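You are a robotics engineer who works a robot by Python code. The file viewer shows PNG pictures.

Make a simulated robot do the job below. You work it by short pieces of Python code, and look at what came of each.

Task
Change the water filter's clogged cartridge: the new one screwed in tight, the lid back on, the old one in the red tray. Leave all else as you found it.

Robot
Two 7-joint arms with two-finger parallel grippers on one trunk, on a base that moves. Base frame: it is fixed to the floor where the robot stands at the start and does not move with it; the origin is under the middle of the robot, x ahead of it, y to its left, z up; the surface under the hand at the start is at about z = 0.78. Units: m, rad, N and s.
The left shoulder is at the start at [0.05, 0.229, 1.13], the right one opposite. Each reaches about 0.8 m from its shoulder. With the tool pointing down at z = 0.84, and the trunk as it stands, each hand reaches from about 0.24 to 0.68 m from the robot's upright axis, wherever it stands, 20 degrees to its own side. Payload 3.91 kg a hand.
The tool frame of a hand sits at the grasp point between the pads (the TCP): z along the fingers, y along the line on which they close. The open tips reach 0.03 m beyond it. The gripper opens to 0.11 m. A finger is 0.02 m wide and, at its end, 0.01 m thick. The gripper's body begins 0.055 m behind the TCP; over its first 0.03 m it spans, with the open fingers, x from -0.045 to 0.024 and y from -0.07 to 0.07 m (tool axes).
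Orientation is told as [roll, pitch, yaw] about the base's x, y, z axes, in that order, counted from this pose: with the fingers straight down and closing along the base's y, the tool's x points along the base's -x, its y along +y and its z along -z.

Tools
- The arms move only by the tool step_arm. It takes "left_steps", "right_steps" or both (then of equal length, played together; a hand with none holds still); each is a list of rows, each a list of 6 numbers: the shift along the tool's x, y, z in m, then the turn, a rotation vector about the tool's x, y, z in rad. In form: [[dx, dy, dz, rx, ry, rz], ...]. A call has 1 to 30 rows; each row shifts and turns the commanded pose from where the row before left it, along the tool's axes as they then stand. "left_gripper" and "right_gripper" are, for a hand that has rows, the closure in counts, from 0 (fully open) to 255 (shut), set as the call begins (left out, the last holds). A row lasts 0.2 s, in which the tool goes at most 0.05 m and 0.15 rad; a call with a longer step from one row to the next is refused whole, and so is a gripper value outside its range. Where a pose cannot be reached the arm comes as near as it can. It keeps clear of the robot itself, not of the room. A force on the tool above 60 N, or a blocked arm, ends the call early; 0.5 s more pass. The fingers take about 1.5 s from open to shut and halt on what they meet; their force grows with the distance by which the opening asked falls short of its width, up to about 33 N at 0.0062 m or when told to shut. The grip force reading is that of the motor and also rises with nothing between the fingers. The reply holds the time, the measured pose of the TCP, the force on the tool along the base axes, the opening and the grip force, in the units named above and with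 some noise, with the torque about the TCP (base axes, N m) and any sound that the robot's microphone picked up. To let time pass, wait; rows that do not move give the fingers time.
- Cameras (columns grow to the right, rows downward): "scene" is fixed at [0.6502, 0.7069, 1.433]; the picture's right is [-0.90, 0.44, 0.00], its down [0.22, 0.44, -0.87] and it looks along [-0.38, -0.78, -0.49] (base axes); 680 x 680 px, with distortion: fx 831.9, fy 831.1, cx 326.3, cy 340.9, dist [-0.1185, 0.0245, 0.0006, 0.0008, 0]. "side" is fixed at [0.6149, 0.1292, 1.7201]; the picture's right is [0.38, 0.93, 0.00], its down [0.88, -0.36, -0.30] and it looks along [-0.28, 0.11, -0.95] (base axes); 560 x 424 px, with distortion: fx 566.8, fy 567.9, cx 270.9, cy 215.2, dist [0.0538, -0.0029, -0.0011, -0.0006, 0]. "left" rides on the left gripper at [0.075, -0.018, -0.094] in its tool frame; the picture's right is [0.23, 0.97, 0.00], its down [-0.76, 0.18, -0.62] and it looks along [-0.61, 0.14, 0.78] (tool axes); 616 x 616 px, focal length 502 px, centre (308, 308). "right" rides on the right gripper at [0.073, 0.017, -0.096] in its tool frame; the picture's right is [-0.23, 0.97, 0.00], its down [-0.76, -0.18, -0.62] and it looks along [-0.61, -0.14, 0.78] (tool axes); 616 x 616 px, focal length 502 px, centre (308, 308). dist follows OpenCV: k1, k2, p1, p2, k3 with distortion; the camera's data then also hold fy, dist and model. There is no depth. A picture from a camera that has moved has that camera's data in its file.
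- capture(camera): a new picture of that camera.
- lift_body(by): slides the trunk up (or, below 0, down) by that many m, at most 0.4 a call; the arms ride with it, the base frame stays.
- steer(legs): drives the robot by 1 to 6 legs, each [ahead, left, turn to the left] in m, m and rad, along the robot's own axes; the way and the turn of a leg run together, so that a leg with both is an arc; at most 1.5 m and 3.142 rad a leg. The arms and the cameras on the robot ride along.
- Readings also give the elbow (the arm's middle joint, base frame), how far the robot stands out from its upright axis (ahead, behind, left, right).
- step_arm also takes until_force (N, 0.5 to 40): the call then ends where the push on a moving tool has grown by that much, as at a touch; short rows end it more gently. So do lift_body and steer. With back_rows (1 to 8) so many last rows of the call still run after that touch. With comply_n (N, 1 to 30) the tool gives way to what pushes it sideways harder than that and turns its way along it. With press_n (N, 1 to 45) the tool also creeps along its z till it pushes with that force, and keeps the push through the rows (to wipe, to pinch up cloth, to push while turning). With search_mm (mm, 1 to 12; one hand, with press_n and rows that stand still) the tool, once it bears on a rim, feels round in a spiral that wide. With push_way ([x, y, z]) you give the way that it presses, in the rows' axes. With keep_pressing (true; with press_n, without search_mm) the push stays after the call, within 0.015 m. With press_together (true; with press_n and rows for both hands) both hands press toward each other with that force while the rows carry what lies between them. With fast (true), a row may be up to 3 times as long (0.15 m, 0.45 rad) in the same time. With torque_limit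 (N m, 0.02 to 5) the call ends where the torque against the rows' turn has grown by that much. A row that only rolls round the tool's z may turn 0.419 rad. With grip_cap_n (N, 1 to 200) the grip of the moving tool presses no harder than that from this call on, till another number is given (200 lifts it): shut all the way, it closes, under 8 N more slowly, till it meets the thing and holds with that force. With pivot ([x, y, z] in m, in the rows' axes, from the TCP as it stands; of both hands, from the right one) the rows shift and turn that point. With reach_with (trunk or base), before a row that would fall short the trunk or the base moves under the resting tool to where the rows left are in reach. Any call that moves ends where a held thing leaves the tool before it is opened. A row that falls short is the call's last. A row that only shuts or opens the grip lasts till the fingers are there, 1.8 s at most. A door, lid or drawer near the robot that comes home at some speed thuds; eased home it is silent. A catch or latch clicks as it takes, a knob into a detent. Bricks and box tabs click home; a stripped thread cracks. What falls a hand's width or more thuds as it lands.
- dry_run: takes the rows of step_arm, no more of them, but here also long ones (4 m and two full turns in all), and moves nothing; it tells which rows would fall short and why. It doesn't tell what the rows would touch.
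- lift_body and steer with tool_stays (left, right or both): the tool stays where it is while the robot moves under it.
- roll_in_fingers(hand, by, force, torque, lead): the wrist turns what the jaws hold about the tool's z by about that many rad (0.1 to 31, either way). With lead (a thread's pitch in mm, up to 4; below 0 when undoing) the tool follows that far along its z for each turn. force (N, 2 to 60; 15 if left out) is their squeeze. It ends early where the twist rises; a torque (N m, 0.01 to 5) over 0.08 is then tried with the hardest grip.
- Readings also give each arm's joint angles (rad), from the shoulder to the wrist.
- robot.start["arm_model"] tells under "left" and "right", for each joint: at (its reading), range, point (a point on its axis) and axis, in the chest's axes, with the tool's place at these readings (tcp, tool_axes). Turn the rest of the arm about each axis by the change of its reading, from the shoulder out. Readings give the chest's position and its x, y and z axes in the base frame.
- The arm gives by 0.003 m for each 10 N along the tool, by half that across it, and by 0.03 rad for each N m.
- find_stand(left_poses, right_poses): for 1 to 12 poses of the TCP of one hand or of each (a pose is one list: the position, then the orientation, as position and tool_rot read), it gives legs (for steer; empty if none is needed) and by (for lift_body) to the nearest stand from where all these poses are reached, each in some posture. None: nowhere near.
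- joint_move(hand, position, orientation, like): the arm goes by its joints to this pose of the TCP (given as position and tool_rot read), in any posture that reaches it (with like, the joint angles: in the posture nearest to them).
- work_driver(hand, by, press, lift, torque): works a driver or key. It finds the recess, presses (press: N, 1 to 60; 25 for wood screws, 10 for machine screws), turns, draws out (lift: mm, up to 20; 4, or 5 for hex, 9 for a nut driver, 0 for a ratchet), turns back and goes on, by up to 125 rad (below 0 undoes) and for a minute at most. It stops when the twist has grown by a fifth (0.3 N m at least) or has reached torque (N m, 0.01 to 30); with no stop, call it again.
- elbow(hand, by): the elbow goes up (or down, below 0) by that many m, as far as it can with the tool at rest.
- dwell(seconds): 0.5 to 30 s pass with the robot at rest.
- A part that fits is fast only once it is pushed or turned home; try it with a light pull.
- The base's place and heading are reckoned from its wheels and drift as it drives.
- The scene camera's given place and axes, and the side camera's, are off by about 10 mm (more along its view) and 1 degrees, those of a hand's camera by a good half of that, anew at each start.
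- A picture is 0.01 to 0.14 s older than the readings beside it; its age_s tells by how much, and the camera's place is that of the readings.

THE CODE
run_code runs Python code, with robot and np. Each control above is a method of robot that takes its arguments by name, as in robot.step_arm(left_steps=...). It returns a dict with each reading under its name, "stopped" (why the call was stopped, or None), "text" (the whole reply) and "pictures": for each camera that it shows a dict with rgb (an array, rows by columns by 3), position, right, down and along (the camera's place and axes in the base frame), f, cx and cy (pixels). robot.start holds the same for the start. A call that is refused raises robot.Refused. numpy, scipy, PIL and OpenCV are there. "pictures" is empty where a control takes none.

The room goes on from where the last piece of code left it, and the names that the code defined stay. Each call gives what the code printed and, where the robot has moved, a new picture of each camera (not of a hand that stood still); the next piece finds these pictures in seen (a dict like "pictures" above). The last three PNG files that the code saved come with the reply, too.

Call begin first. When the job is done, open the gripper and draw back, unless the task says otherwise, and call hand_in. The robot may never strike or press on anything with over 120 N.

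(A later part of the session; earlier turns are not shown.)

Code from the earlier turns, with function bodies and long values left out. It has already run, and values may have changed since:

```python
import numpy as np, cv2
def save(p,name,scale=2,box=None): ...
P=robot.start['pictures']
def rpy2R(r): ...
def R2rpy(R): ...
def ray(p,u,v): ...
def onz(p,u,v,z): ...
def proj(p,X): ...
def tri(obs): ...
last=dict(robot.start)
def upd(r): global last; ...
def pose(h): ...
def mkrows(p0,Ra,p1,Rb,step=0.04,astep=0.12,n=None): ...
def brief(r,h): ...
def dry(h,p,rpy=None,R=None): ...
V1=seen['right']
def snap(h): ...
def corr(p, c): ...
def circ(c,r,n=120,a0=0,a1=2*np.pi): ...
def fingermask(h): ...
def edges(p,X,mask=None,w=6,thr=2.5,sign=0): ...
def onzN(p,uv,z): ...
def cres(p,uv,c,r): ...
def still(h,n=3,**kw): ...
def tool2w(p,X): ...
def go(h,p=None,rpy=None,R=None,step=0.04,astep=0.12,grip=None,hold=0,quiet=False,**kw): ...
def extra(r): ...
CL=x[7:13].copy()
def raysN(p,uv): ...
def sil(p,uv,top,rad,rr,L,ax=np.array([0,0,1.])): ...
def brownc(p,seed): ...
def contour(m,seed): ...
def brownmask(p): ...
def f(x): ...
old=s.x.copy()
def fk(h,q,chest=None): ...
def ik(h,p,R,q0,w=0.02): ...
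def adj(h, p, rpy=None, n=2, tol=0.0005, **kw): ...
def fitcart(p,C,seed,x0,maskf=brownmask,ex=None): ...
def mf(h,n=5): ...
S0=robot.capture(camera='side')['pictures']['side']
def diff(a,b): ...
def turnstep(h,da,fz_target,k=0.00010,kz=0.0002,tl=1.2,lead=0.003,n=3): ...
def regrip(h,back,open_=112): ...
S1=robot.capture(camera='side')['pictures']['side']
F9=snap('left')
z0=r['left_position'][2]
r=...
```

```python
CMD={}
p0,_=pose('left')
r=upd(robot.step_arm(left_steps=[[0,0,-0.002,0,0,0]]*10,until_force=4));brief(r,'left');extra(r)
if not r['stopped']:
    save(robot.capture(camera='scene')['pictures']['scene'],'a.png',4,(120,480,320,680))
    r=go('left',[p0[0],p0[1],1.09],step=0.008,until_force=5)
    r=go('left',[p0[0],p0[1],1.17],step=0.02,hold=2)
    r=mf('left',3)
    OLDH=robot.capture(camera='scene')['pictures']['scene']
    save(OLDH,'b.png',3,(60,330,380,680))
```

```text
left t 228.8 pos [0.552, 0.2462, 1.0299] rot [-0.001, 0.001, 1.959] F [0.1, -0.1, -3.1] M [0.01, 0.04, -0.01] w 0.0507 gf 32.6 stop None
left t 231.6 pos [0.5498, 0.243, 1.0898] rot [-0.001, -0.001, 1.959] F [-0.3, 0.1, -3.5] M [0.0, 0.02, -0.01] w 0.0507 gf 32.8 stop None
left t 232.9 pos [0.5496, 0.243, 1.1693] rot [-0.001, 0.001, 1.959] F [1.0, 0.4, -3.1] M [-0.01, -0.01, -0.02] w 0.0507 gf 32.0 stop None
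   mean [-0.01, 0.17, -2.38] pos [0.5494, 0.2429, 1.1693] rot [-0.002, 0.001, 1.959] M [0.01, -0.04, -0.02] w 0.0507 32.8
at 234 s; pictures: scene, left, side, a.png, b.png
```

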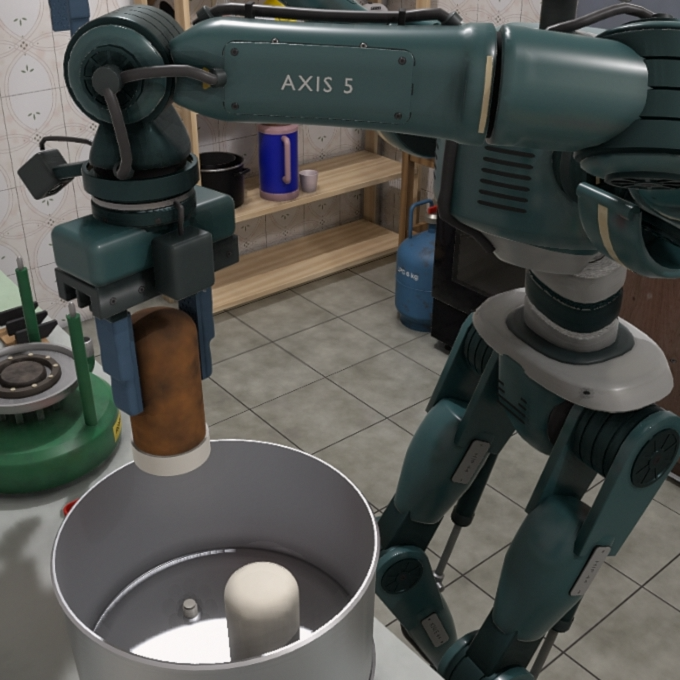

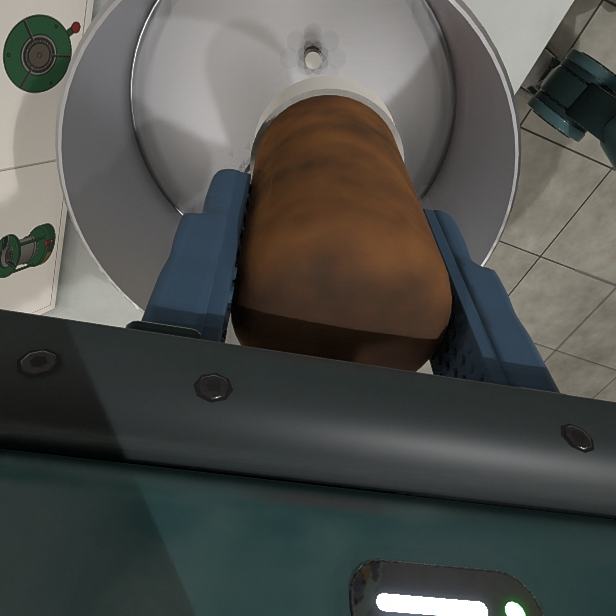

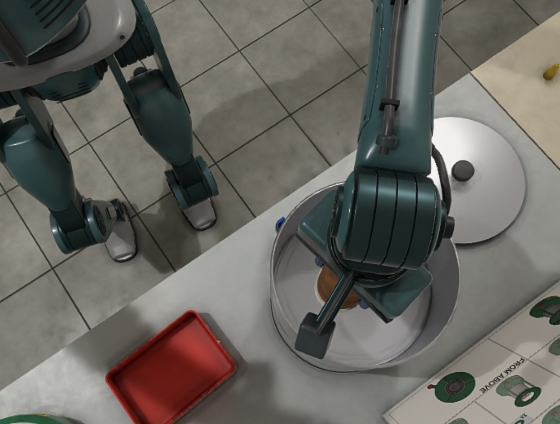

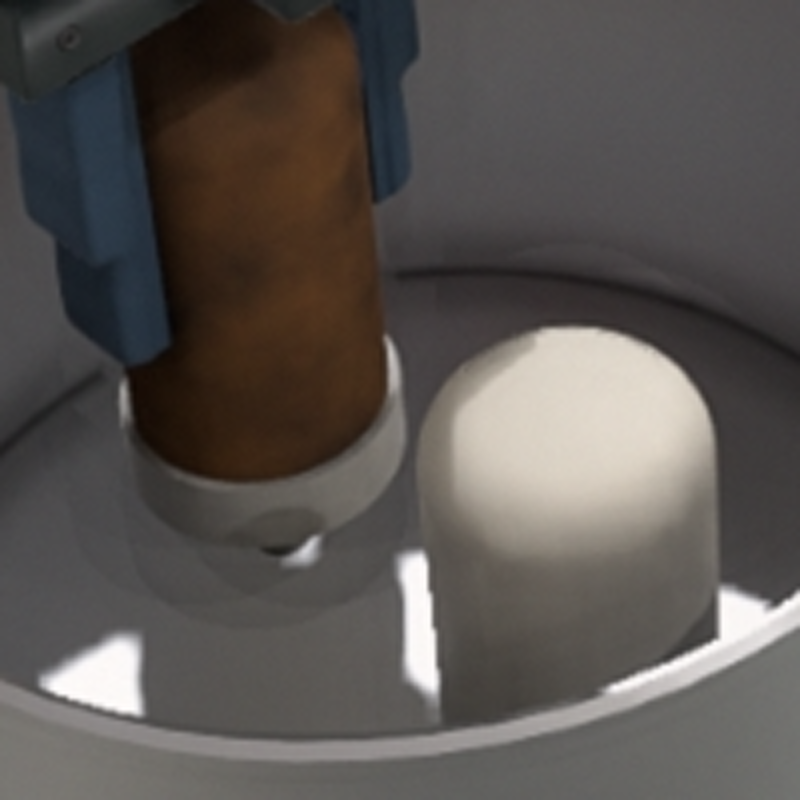

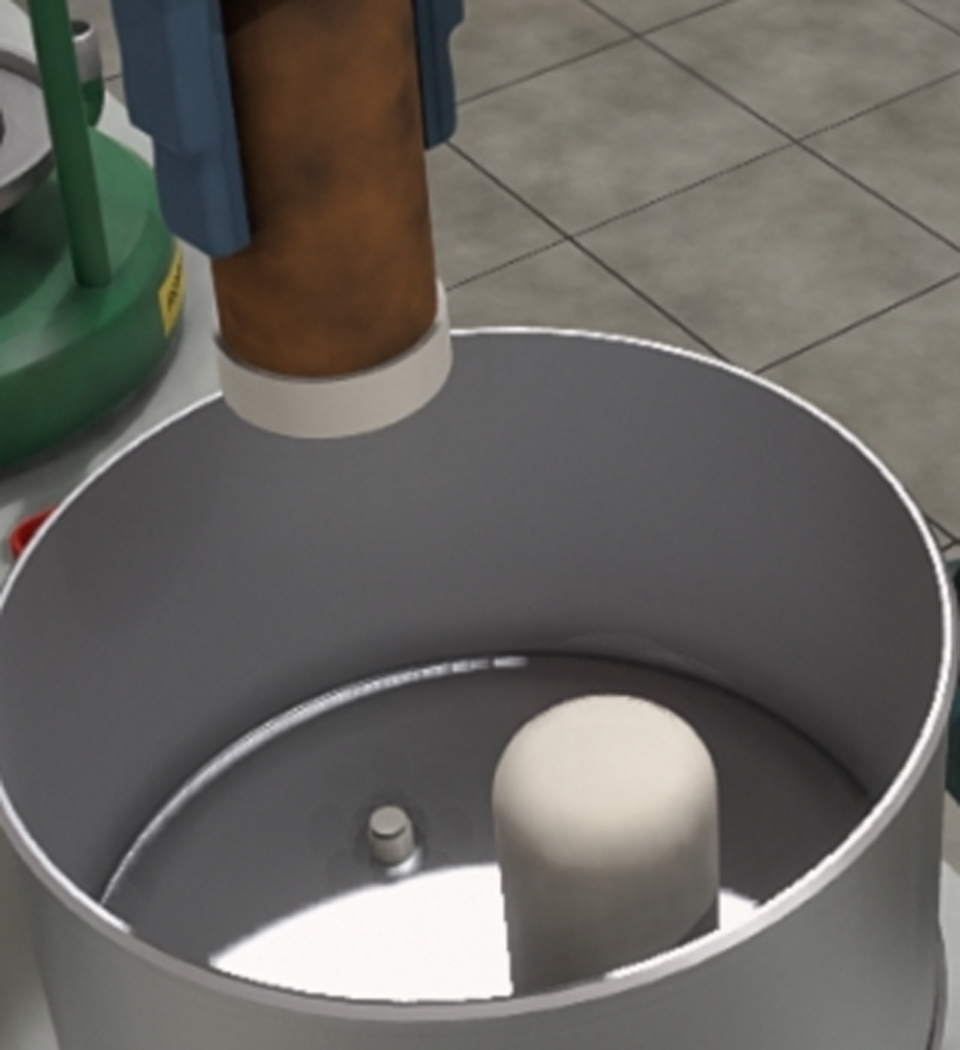

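```python
OLDV=snap('left')
print('stud',onz(corr(OLDV,CL),313,60,0.933))
r=go('left',[0.55,0.243,1.18],[0,0,0.0],astep=0.14)
dry('left',[0.525,-0.005,1.17],[0,0,-0.3])
r=go('left',[0.525,-0.005,1.17],[0,0,-0.3],step=0.03)
dry('left',[0.532,-0.005,0.87],[0,0,-0.3])
r=go('left',[0.532,-0.005,1.0],[0,0,-0.3],step=0.025,hold=2)
print(r['left_elbow'],r['left_joint angles'])
```

```text
stud [0.5511 0.2439 0.933 ]
left t 236.8 pos [0.5491, 0.2411, 1.1795] rot [0.003, -0.002, -0.006] F [0.5, -0.3, -3.2] M [0.01, -0.02, -0.02] w 0.0507 gf 32.8 stop None
every row is in reach
left t 239.1 pos [0.5236, -0.0062, 1.1688] rot [0.006, 0.002, -0.302] F [0.4, 0.0, -3.2] M [-0.01, 0.01, 0.01] w 0.0507 gf 32.8 stop None
every row is in reach
left t 241.1 pos [0.5307, -0.0071, 0.9995] rot [0.004, 0.0, -0.302] F [0.6, -0.6, -2.7] M [-0.01, -0.01, -0.02] w 0.0507 gf 32.8 stop None
[0.3597, 0.234, 1.2483] [1.719, 0.07, -1.89, 1.133, 1.84, -1.363, 0.709]
at 241 s; pictures: scene, left, side
```

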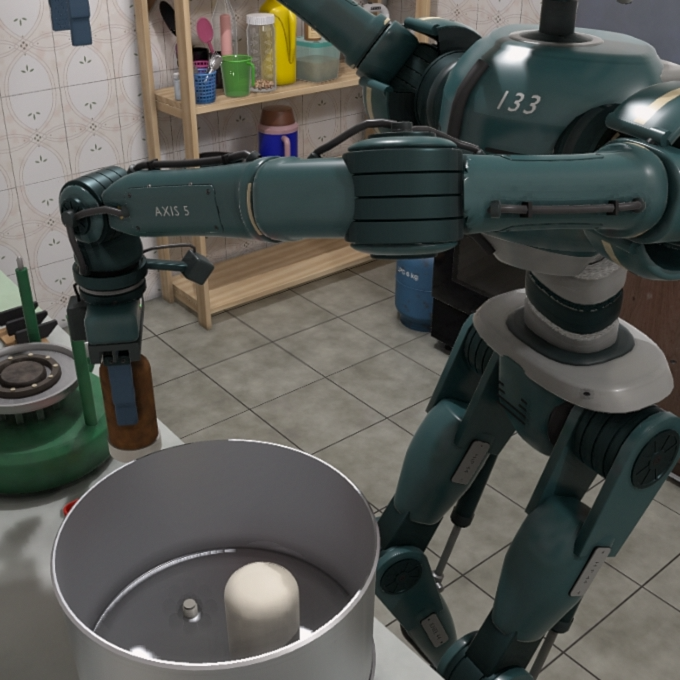

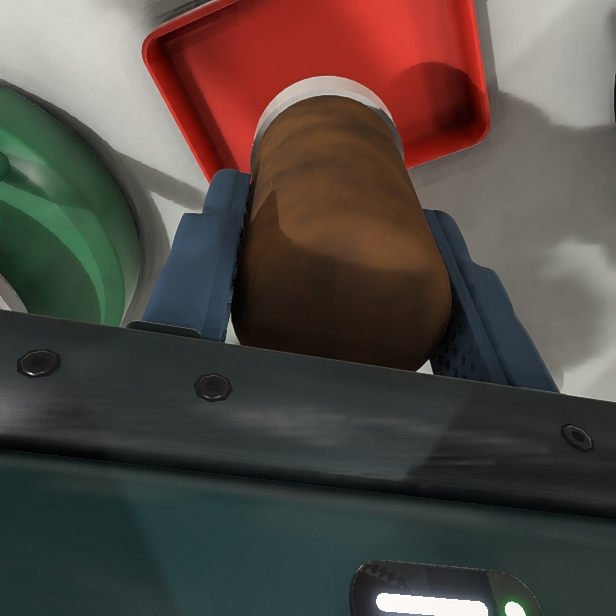

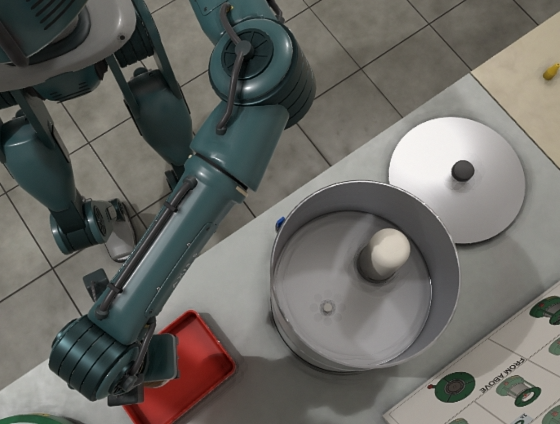

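```python
g=corr(snap('left'),CL)
a,b=onz(g,141,45,0.805),onz(g,491,137,0.805);print(a,b,(a+b)/2)
r=go('left',[0.533,-0.003,0.90],step=0.015,until_force=8)
print(r['left_elbow'])
if not r['stopped']:
    r=go('left',[0.533,-0.003,0.85],step=0.003,until_force=4)
    r=mf('left',4);print(r['left_elbow'])
```

```text
[ 0.5059 -0.1009  0.805 ] [0.5732 0.0948 0.805 ] [ 0.5396 -0.0031  0.805 ]
left t 245.4 pos [0.531, -0.0044, 0.8979] rot [0.004, 0.002, -0.302] F [0.2, -0.6, -2.2] M [0.0, -0.02, 0.02] w 0.0507 gf 32.9 stop None
[0.358, 0.2161, 1.1918]
left t 248.6 pos [0.5318, -0.006, 0.8673] rot [0.004, 0.0, -0.302] F [-0.3, -0.8, -1.5] M [0.0, 0.0, -0.02] w 0.0507 gf 32.7 stop stopped in row 13 (left hand): the force on the tool changed by as much as was asked; the commanded pose now lies on the row's line, as far along as the tool got
   mean [-0.35, 0.1, -2.59] pos [0.5319, -0.0061, 0.8674] rot [0.004, 0.0, -0.302] M [-0.03, 0.01, 0.01] w 0.0507 32.8
[0.3575, 0.2115, 1.1706]
at 249 s; pictures: scene, left, side
```

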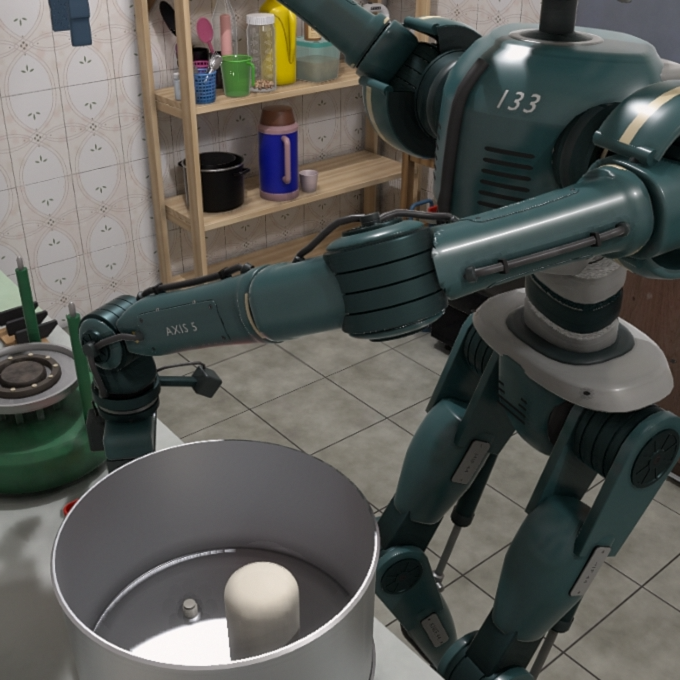

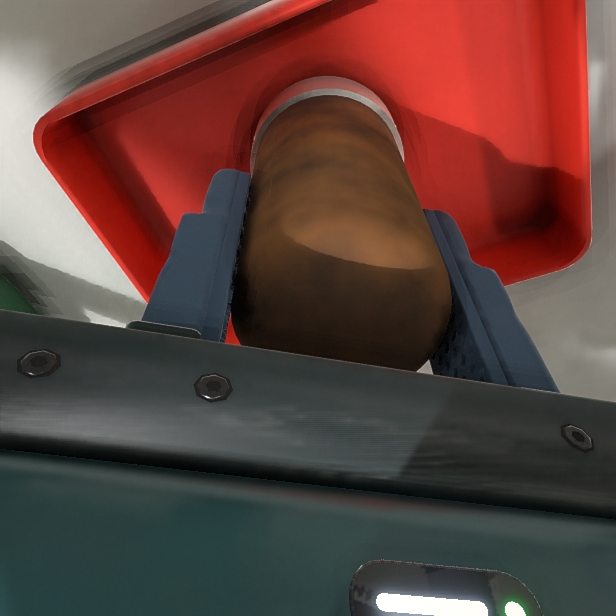

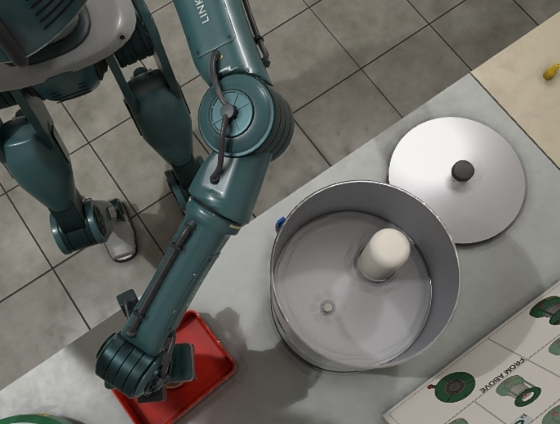

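```python
r=upd(robot.step_arm(left_steps=[[0,0,0.001,0,0,0]]+[[0]*6]*3));brief(r,'left')
r=upd(robot.step_arm(left_steps=[[0]*6]*4,left_gripper=70));brief(r,'left');extra(r)
CMD={}
p0,_=pose('left')
r=go('left',[p0[0],p0[1],0.96],step=0.012,hold=2)
T1=snap('left');fitcart(T1,CL,(330,180),np.array([p0[0],p0[1],0.893]),maskf=lambda p:brownmask(p)&(p['rgb'][...,1].astype(int)*2>p['rgb'][...,0]))
r=go('left',[0.50,0.0,1.17],step=0.03)
r=go('left',[0.36,0.28,1.19],[0,0,0],step=0.04,grip=0)
print(r['text'])
save(T1,'a.png',1.5)
```

```text
left t 250.3 pos [0.532, -0.0061, 0.8673] rot [0.004, 0.0, -0.302] F [0.8, 0.7, 0.0] M [0.0, 0.03, 0.01] w 0.0507 gf 32.7 stop None
left t 251.7 pos [0.532, -0.0044, 0.867] rot [0.004, 0.0, -0.302] F [-0.6, 0.9, -0.4] M [0.02, -0.02, -0.02] w 0.0793 gf 0.1 stop None
left t 253.8 pos [0.5342, -0.0038, 0.9596] rot [0.004, 0.0, -0.302] F [-0.2, -0.7, -0.1] M [-0.02, 0.02, -0.02] w 0.0793 gf 0.1 stop None
fit [ 0.53   -0.0061  0.8939] 1.2124048962377674 in tool [ 0.0033 -0.0037  0.0657]
left t 256.0 pos [0.4999, -0.0019, 1.1697] rot [0.004, 0.002, -0.302] F [0.6, -0.2, -0.1] M [0.04, -0.02, 0.0] w 0.0793 gf 0.1 stop None
left t 258.2 pos [0.3592, 0.2791, 1.1885] rot [-0.003, -0.002, -0.004] F [-0.1, 0.3, -0.4] M [0.01, -0.02, 0.01] w 0.1094 gf 0.1 stop None
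time: 258.2
left_position: [0.3592, 0.2791, 1.1885]
left_tool_rot: [-0.003, -0.002, -0.004]
left_force: [-0.1, 0.3, -0.4]
left_moment: [0.01, -0.02, 0.01]
left_gripper_width: 0.1094
left_grip_force: 0.1
left_joint angles: [2.243, 1.127, -1.763, 2.026, 2.016, -1.813, 0.923]
left_elbow: [0.1711, 0.5023, 1.2979]
right_position: [0.4988, -0.2512, 1.3313]
right_tool_rot: [0.003, 0.0, -0.001]
right_force: [-0.1, -0.4, -1.3]
right_moment: [0.0, 0.01, 0.03]
right_gripper_width: 0.1102
right_grip_force: 0.1
right_joint angles: [2.313, 0.538, -1.834, 1.042, -1.079, 1.998, -2.613]
right_elbow: [0.2588, -0.3709, 1.3908]
left joints allow a turn about the tool's z of: [4.014, -2.094]
trunk travel left (down, up): [-0.428, 0.075]
robot x, y, heading: [0.0006, -0.001, 0.007]
stands out: [0.546, 0.295, 0.566, 0.439]
chest position: [0.0002, -0.0005, 1.2065]
chest axes: [[1.0, -0.0001, -0.0003], [0.0001, 1.0, 0.0003], [0.0003, -0.0003, 1.0]]
at 258 s; pictures: scene, left, side, a.png
```

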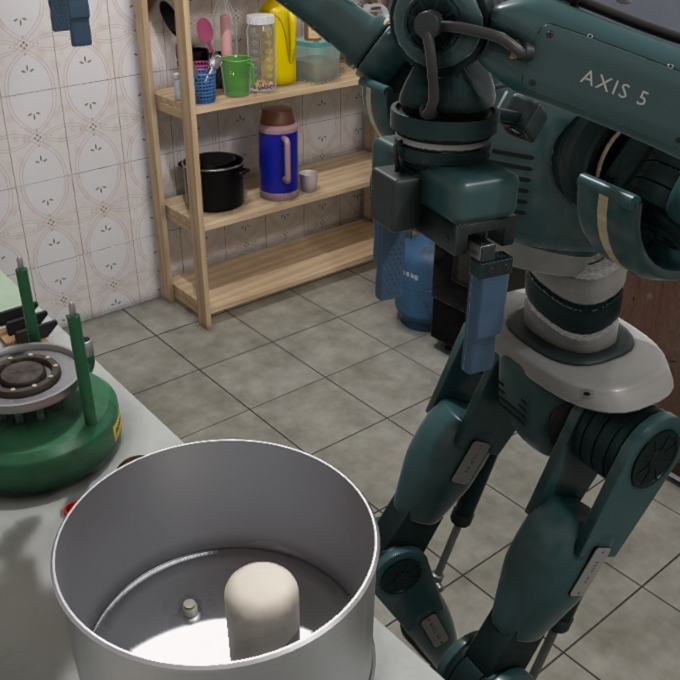

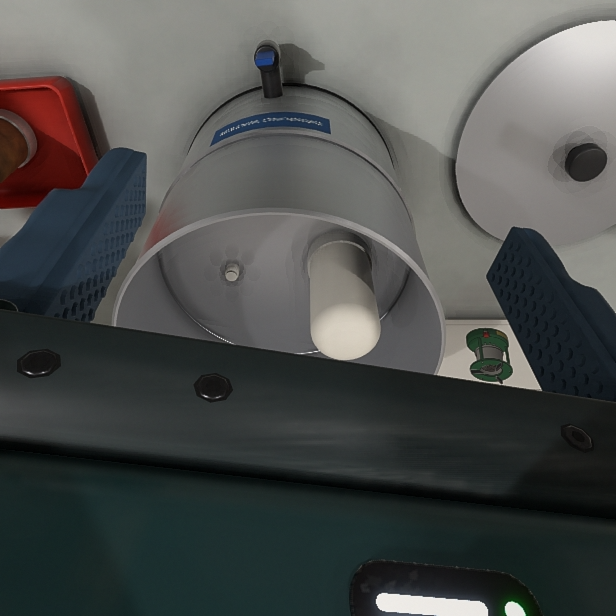

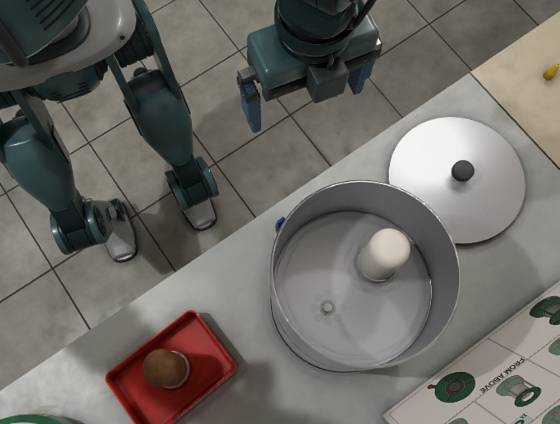

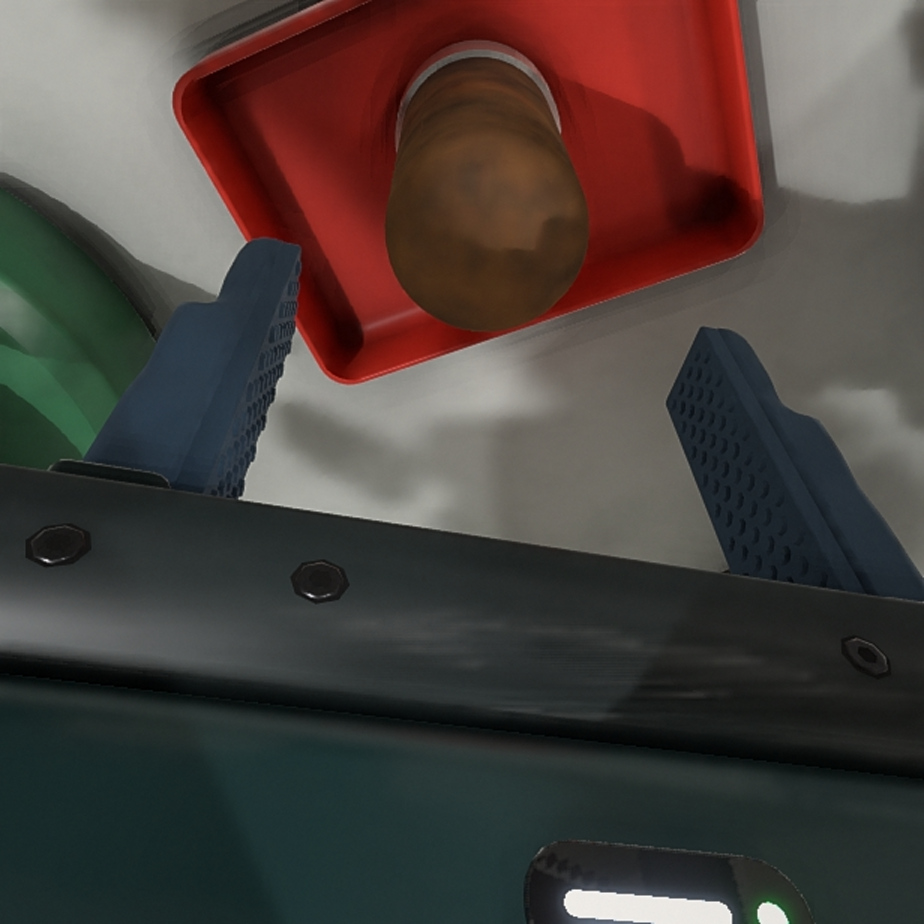

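```python
REF_L=snap('left')
V2=snap('right')
for n,a,b in [('postL',(193,217),(210,171)),('postR',(374,317),(367,264)),('postF',(416,113),(399,77)),('burner',(324,162),(322,129)),('cart',(256,298),(261,259)),('grey',(242,396),(249,355)),('perf',(150,288),(164,249))]:
    print(n,tri([(V1,*a),(V2,*b)]))
print(tri([(V1,416,113),(P['right'],0,0)][:1]+[(P['scene'],71,303)]),tri([(V1,193,217),(P['scene'],20,258)]))
r=go('right',[0.30,-0.42,1.27],[0,0,-1.35],hold=2)
V3=snap('right')
r=go('right',[0.30,-0.42,1.27],[0,0,-0.6],hold=2)
V4=snap('right')
save(np.hstack([V3['rgb'],V4['rgb']]),'a.png',1.3)
```

```text
postL (array([ 0.5812, -0.3589,  1.0122]), [0.0006, 0.0006])
postR (array([ 0.7125, -0.2416,  1.0061]), [0.0008, 0.0008])
postF (array([ 0.5436, -0.1895,  1.0094]), [0.0004, 0.0004])
burner (array([ 0.6031, -0.2613,  0.9095]), [0.0002, 0.0002])
cart (array([ 0.7613, -0.376 ,  0.8757]), [0.0002, 0.0002])
grey (array([ 0.9285, -0.4464,  0.8694]), [0.0013, 0.0013])
perf (array([ 0.7184, -0.492 ,  0.8762]), [0.0007, 0.0007])
(array([ 0.5446, -0.1883,  1.0013]), [0.0019, 0.0019]) (array([ 0.5822, -0.3623,  0.9987]), [0.0046, 0.0046])
right t 260.9 pos [0.3291, -0.3944, 1.2808] rot [-0.002, 0.002, -1.151] F [-0.1, -0.1, 1.1] M [-0.01, -0.01, -0.01] w 0.1102 gf 0.2 stop None
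  >> right hand out of reach, approached as far as the arm can: row 11 (row 11: joint 1, 6 at its end (1 is at the shoulder); short by 0.018 m and 0.087 rad)
right t 261.2 pos [0.3291, -0.3945, 1.2809] rot [-0.002, 0.002, -1.132] F [-0.1, 0.8, -0.1] M [0.02, -0.02, -0.01] w 0.1102 gf 0.0 stop None
  >> right hand out of reach, approached as far as the arm can: row 1 (row 1: joint 1, 6 at its end (1 is at the shoulder); short by 0.007 m and 0.087 rad)
at 261 s; pictures: scene, right, side, a.png
```

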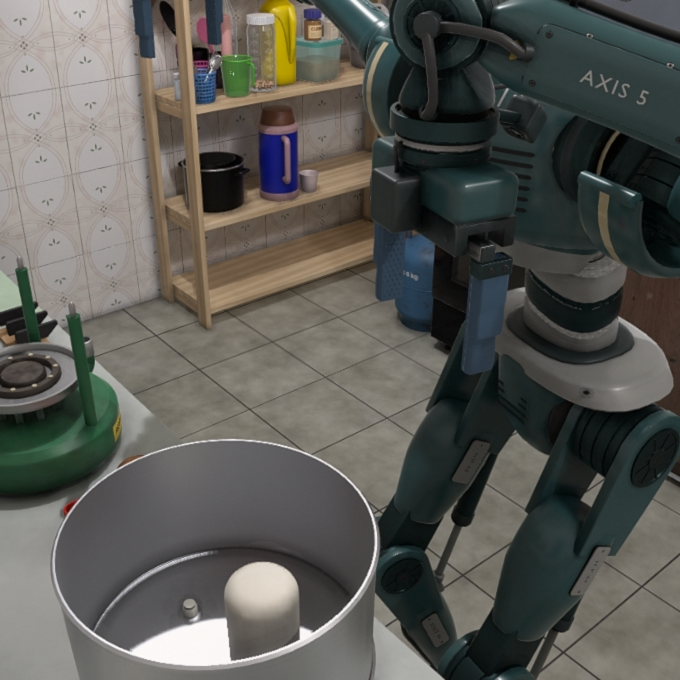

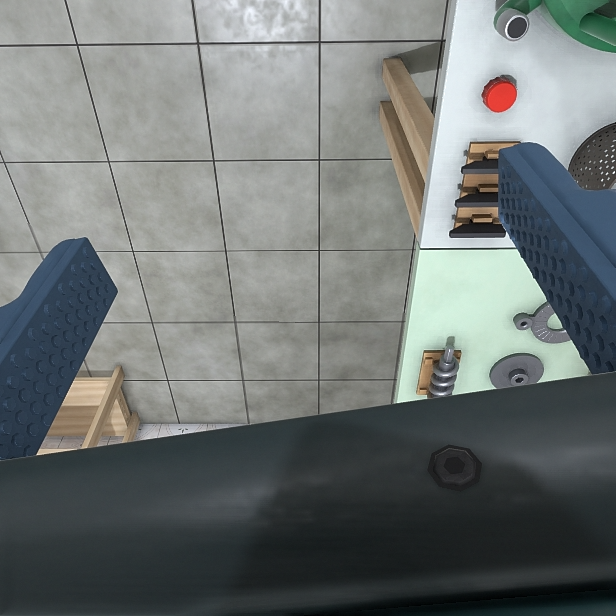

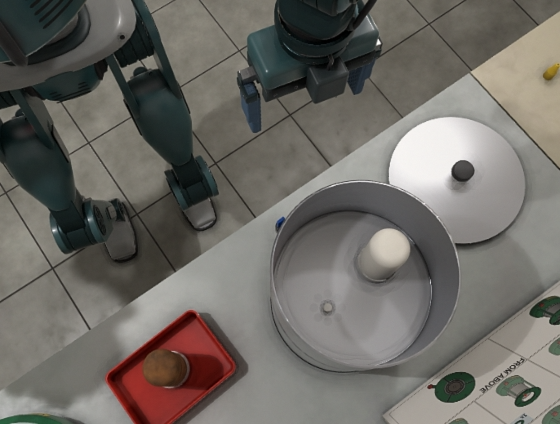

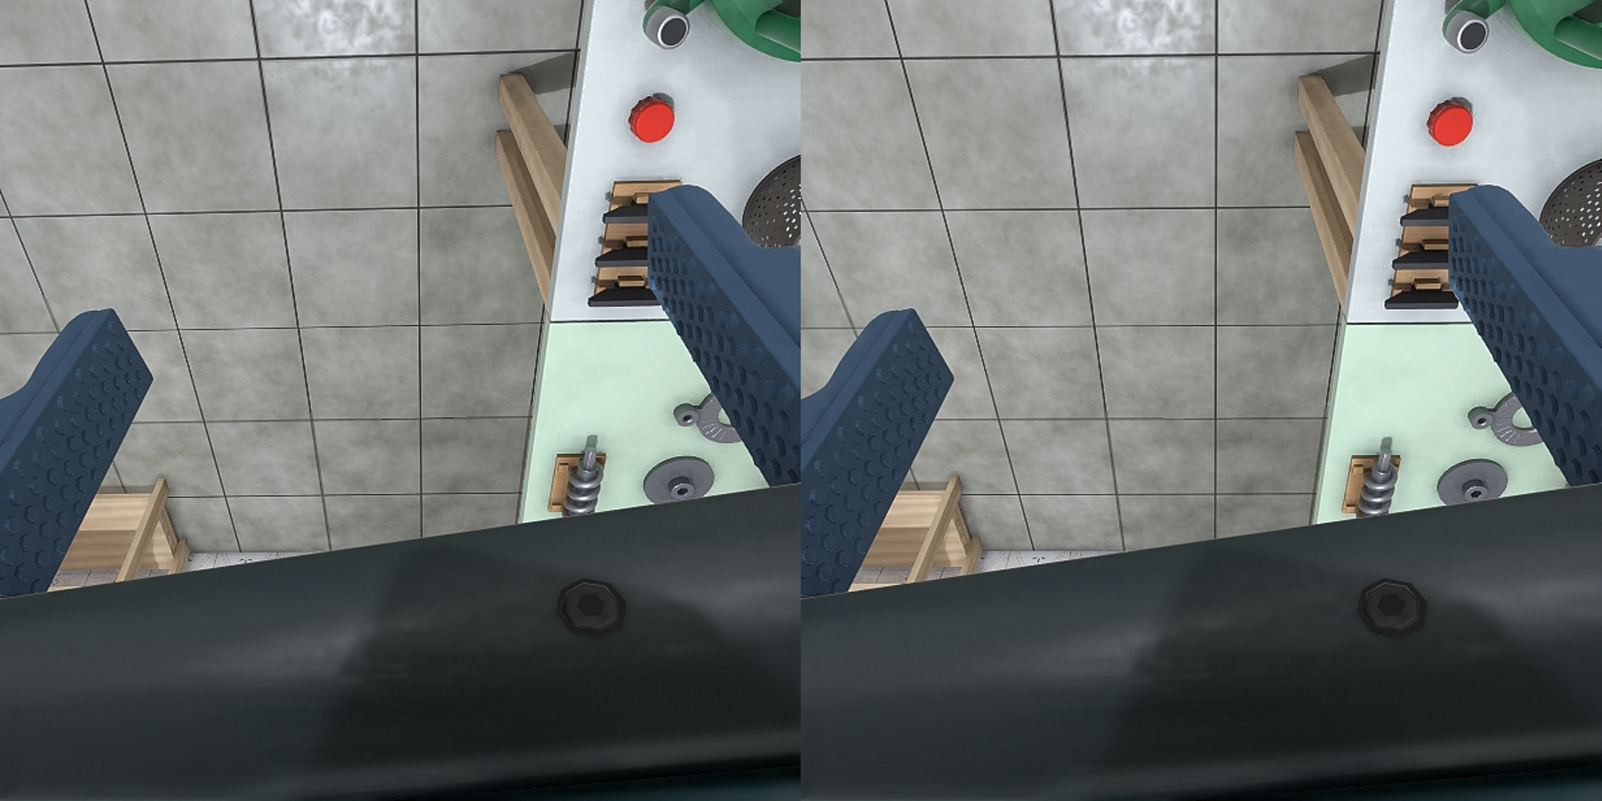

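```python
sd=seen['side'];sc=seen['scene']
print('toes',onz(sd,203,229,0.03),onz(sd,122,261,0.03))
for z in (0.4,0.5): print('knee front',z,onz(sd,203,214,z),onz(sd,85,264,z))
print('knee tri',tri([(sd,95,243),(sc,400,578)]))
print('leg',onz(seen['right'],384,62,0),onz(seen['right'],380,104,0),'edge',onz(seen['right'],420,248,0.78),onz(seen['right'],456,5,0.78),onz(seen['right'],395,400,0.78))
print(robot.find_stand(left_poses=[[0.762,-0.376,0.865,0,0,0.3],[0.762,-0.376,1.13,0,0,0.3]])['text'])
n_=np.array([np.cos(.225),np.sin(.225)]);t_=np.array([-n_[1],n_[0]])
for d in (0.58,0.60,0.62):
    b=np.array([0.762,-0.376])-d*n_-0.229*t_;print(d,b,'edge dist',np.array([0.397,-0.033])@n_-b@n_)
```

```text
toes [0.0788 0.1211 0.03  ] [ 0.0807 -0.1409  0.03  ]
knee front 0.4 [0.1603 0.136  0.4   ] [ 0.1715 -0.1642  0.4   ]
knee front 0.5 [0.1948 0.1355 0.5   ] [ 0.2051 -0.142   0.5   ]
knee tri (array([ 0.129 , -0.1183,  0.4339]), [0.0142, 0.0142])
leg [ 0.5599 -0.5759  0.    ] [ 0.5801 -0.6759  0.    ] edge [ 0.5393 -0.648   0.78  ] [ 0.4761 -0.3656  0.78  ] [ 0.6035 -0.9546  0.78  ]
legs: [[0.225, -0.45, 0.0], [0.0, 0.0, -0.262]]
by: 0.0
0.58 [ 0.2477 -0.7286] edge dist 0.3007256331310244
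0.6 [ 0.2282 -0.7331] edge dist 0.3207256331310244
0.62 [ 0.2087 -0.7376] edge dist 0.3407256331310244
at 261 s; pictures: scene, side
```

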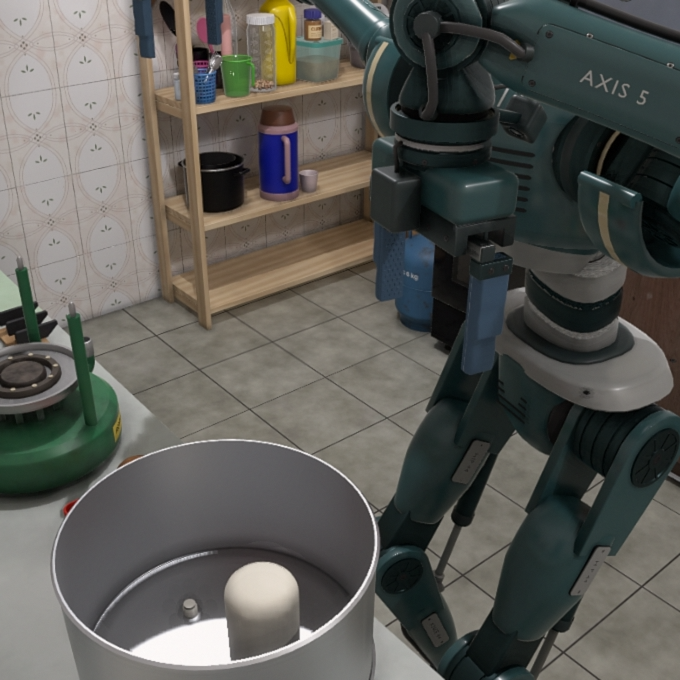

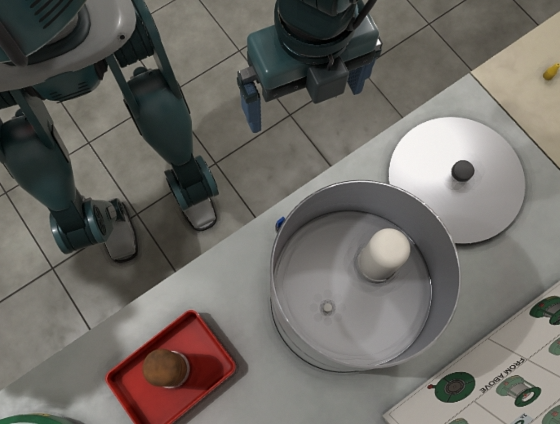

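```python
CMD={}
r=go('right',[0.33,-0.39,1.2],[0,0,-0.8])
r=go('right',[0.25,-0.36,1.14],[0,0,-0.3])
r=upd(robot.steer(legs=[[0,0,0.218],[0,-0.765,0]]));print(r['text'])
CMD={}
```

```text
right t 262.2 pos [0.3302, -0.3897, 1.1989] rot [-0.001, -0.005, -0.803] F [-0.2, 0.3, 0.0] M [-0.01, 0.01, 0.01] w 0.1102 gf 0.0 stop None
right t 263.7 pos [0.2501, -0.3609, 1.1386] rot [0.0, -0.006, -0.295] F [0.4, -0.1, -0.7] M [0.06, -0.01, 0.02] w 0.1102 gf 0.0 stop None
time: 271.5
left_position: [0.4644, -0.4048, 1.1873]
left_tool_rot: [-0.003, -0.002, 0.194]
left_force: [0.2, 0.4, -0.4]
left_moment: [-0.01, 0.04, 0.01]
left_gripper_width: 0.1094
left_grip_force: 0.1
left_joint angles: [2.236, 1.129, -1.766, 2.032, 2.009, -1.806, 0.925]
left_elbow: [0.2369, -0.2271, 1.2958]
right_position: [0.484, -1.0532, 1.1388]
right_tool_rot: [0.0, -0.004, -0.098]
right_force: [-0.1, 0.2, 0.0]
right_moment: [-0.02, -0.03, -0.01]
right_gripper_width: 0.1102
right_grip_force: 0.1
right_joint angles: [2.602, 1.676, -2.039, 2.368, -1.216, 2.018, -2.046]
right_elbow: [0.3221, -1.2677, 1.1929]
trunk travel left (down, up): [-0.429, 0.074]
robot x, y, heading: [0.165, -0.75, 0.197]
stands out: [0.407, 0.295, 0.566, 0.603]
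chest position: [0.1667, -0.7482, 1.2095]
chest axes: [[0.9806, 0.1958, 0.0], [-0.1958, 0.9806, -0.0003], [-0.0001, 0.0003, 1.0]]
at 272 s; pictures: scene, right, left, side
```

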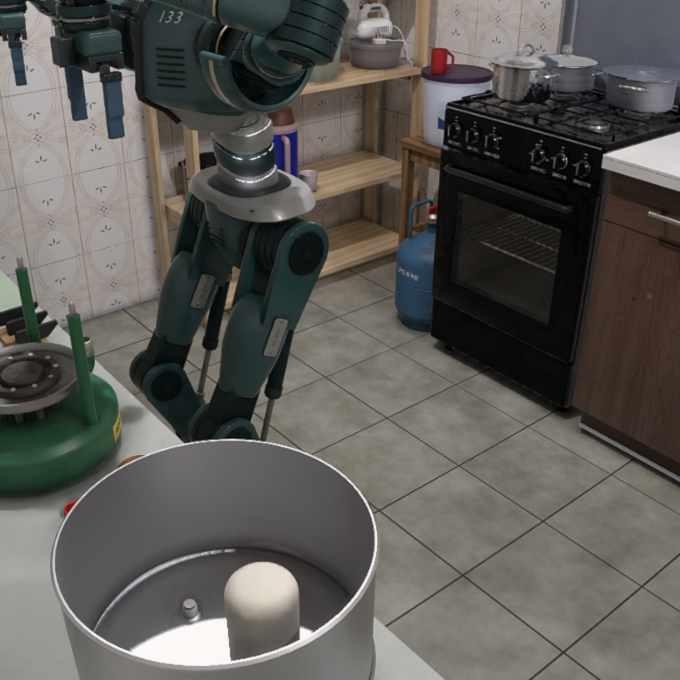

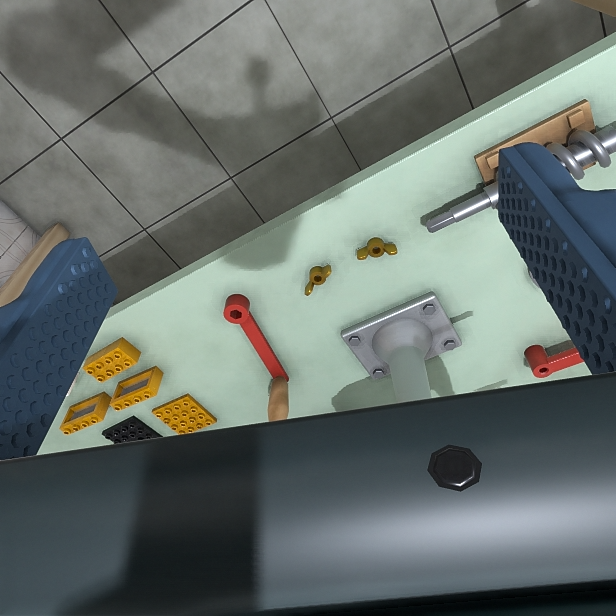

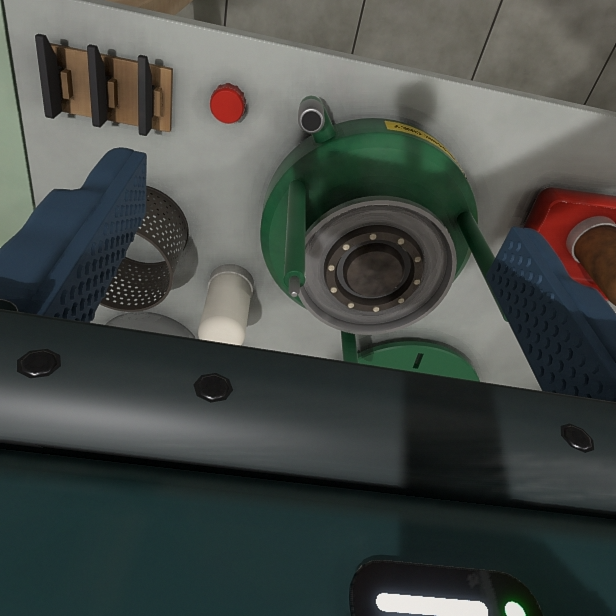

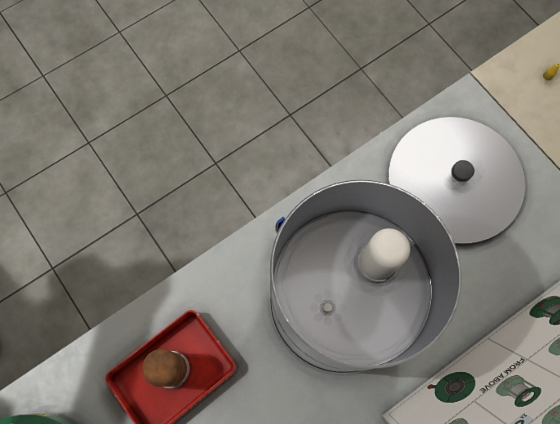

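```python
N0=snap('left');g=corr(N0,CL)
e1,e2=onz(g,100,5,0.78),onz(g,610,110,0.78);d=(e2-e1)[:2];d/=np.linalg.norm(d);nn=np.array([d[1],-d[0]])
b=np.array(last['robot x, y, heading'][:2]);print(e1,e2,'normal ang',np.arctan2(nn[1],nn[0]),'dist',(e1[:2]-b)@nn)
print('postL',onz(g,294,293,1.01),'burner',onz(g,377,270,0.9095),'cart',onz(g,221,333,0.878),'oldbase',onz(g,594,238,0.79))
gr=seen['right'];print('grinder',onz(gr,402,335,0.79))
```

```text
[ 0.532  -0.5819  0.78  ] [ 0.4202 -0.1005  0.78  ] normal ang 0.22802741468987744 dist 0.3954578646101453
postL [ 0.5966 -0.3648  1.01  ] burner [ 0.6115 -0.2773  0.9095] cart [ 0.7713 -0.3816  0.878 ] oldbase [ 0.5378 -0.0166  0.79  ]
grinder [ 0.8273 -1.0516  0.79  ]
at 272 s; pictures: none, as the robot has not moved
```

```python
r=upd(robot.steer(legs=[[0.10,0.04,0.02]]));print(r['robot x, y, heading'],r['stopped']);extra(r)
CMD={}
dry('left',[0.735,-0.39,1.13],[0,0,0.3])
r=go('left',[0.735,-0.39,1.13],[0,0,0.3],hold=3,step=0.03)
N1=snap('left');print(r['left_elbow'],r['left_joint angles'])
dry('left',[0.771,-0.382,0.865],[0,0,0.3])
```

```text
[0.2566, -0.6896, 0.217] None
every row is in reach
left t 275.2 pos [0.7361, -0.3899, 1.1291] rot [-0.005, 0.003, 0.299] F [0.0, -0.2, -0.8] M [0.0, -0.02, 0.0] w 0.1094 gf 0.1 stop None
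[0.4712, -0.2491, 1.3045] [1.943, 0.585, -1.808, 1.379, 1.883, -1.602, 0.85]
every row is in reach
at 275 s; pictures: scene, right, left, side
```

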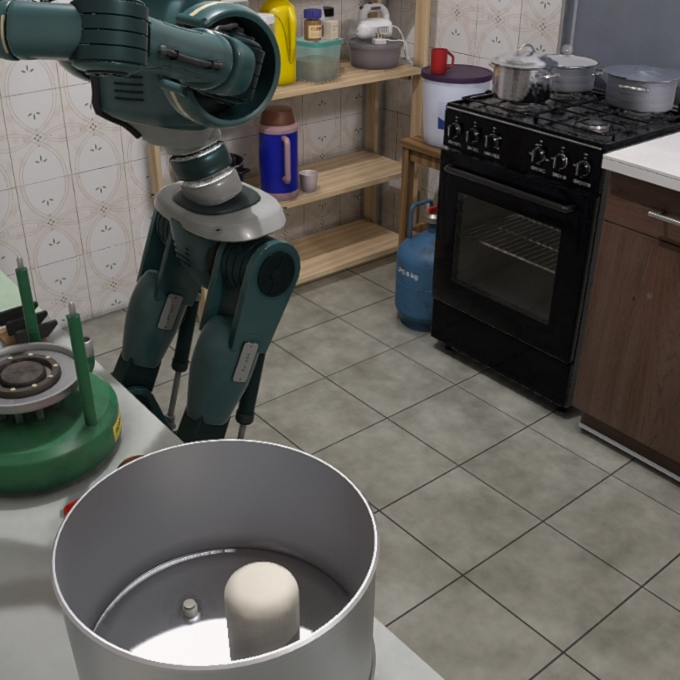

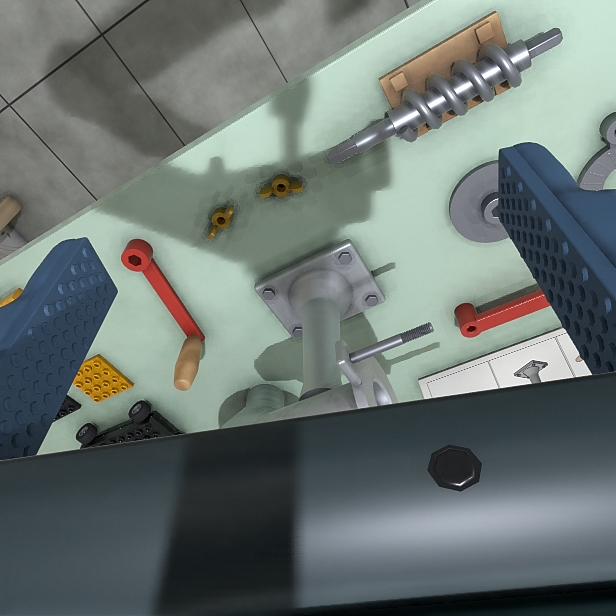

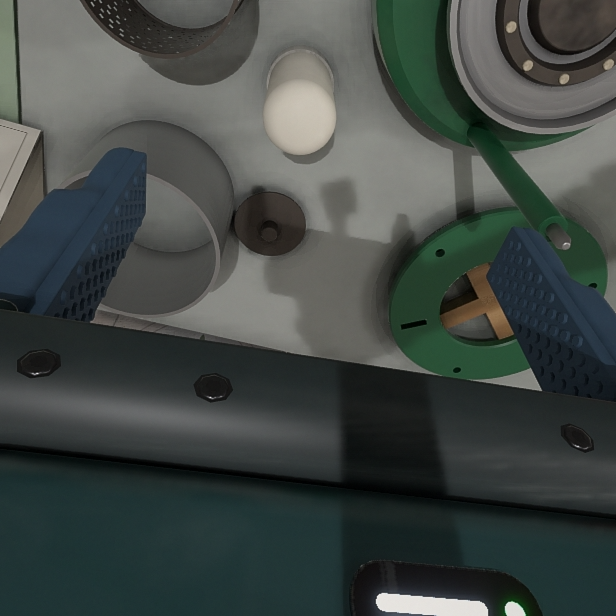

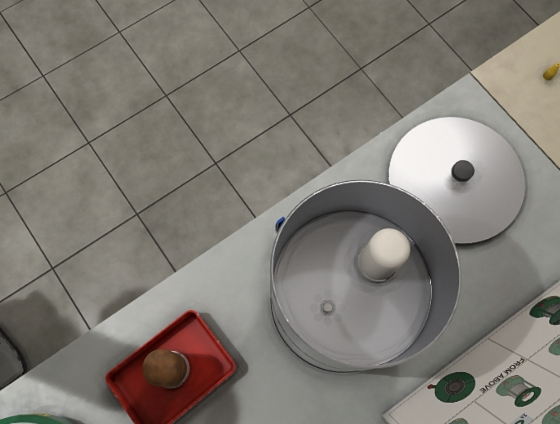

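```python
g=corr(N1,CL)
c0=onz(g,299.5,119,0.876);print('cart',c0,'postR',onz(g,564,244,1.008),'base',onz(g,476,135,0.83))
r=go('left',[c0[0],c0[1],1.05],[0,0,0.3],step=0.025,grip=85)
r=go('left',[c0[0],c0[1],0.97],[0,0,0.3],step=0.01,until_force=6)
r=mf('left',3)
N2=snap('left');print(r['left_elbow'],r['left_joint angles'])
pts_=fk('left',r['left_joint angles'])[2];print(pts_[3],pts_[5])
save(N2,'a.png',3,(200,0,460,300))
```

```text
cart [ 0.7784 -0.3802  0.876 ] postR [ 0.7287 -0.247   1.008 ] base [ 0.7316 -0.2426  0.83  ]
left t 276.5 pos [0.7807, -0.3798, 1.0487] rot [-0.005, 0.003, 0.299] F [-0.8, 0.1, 0.4] M [0.01, -0.02, -0.04] w 0.0733 gf 0.0 stop None
left t 280.1 pos [0.7793, -0.3796, 0.9691] rot [-0.005, 0.001, 0.299] F [-0.2, -0.3, 0.5] M [0.0, 0.01, -0.01] w 0.0733 gf 0.1 stop None
   mean [-0.04, -0.26, -0.15] pos [0.7794, -0.3796, 0.9694] rot [-0.005, 0.001, 0.299] M [0.03, -0.01, 0.01] w 0.0733 0.1
[0.5065, -0.2693, 1.2272] [1.665, 0.48, -1.911, 1.18, 1.772, -1.33, 0.747]
[ 0.5076 -0.2706  1.2279] [ 0.7795 -0.3796  1.1604]
at 281 s; pictures: scene, left, side, a.png
```

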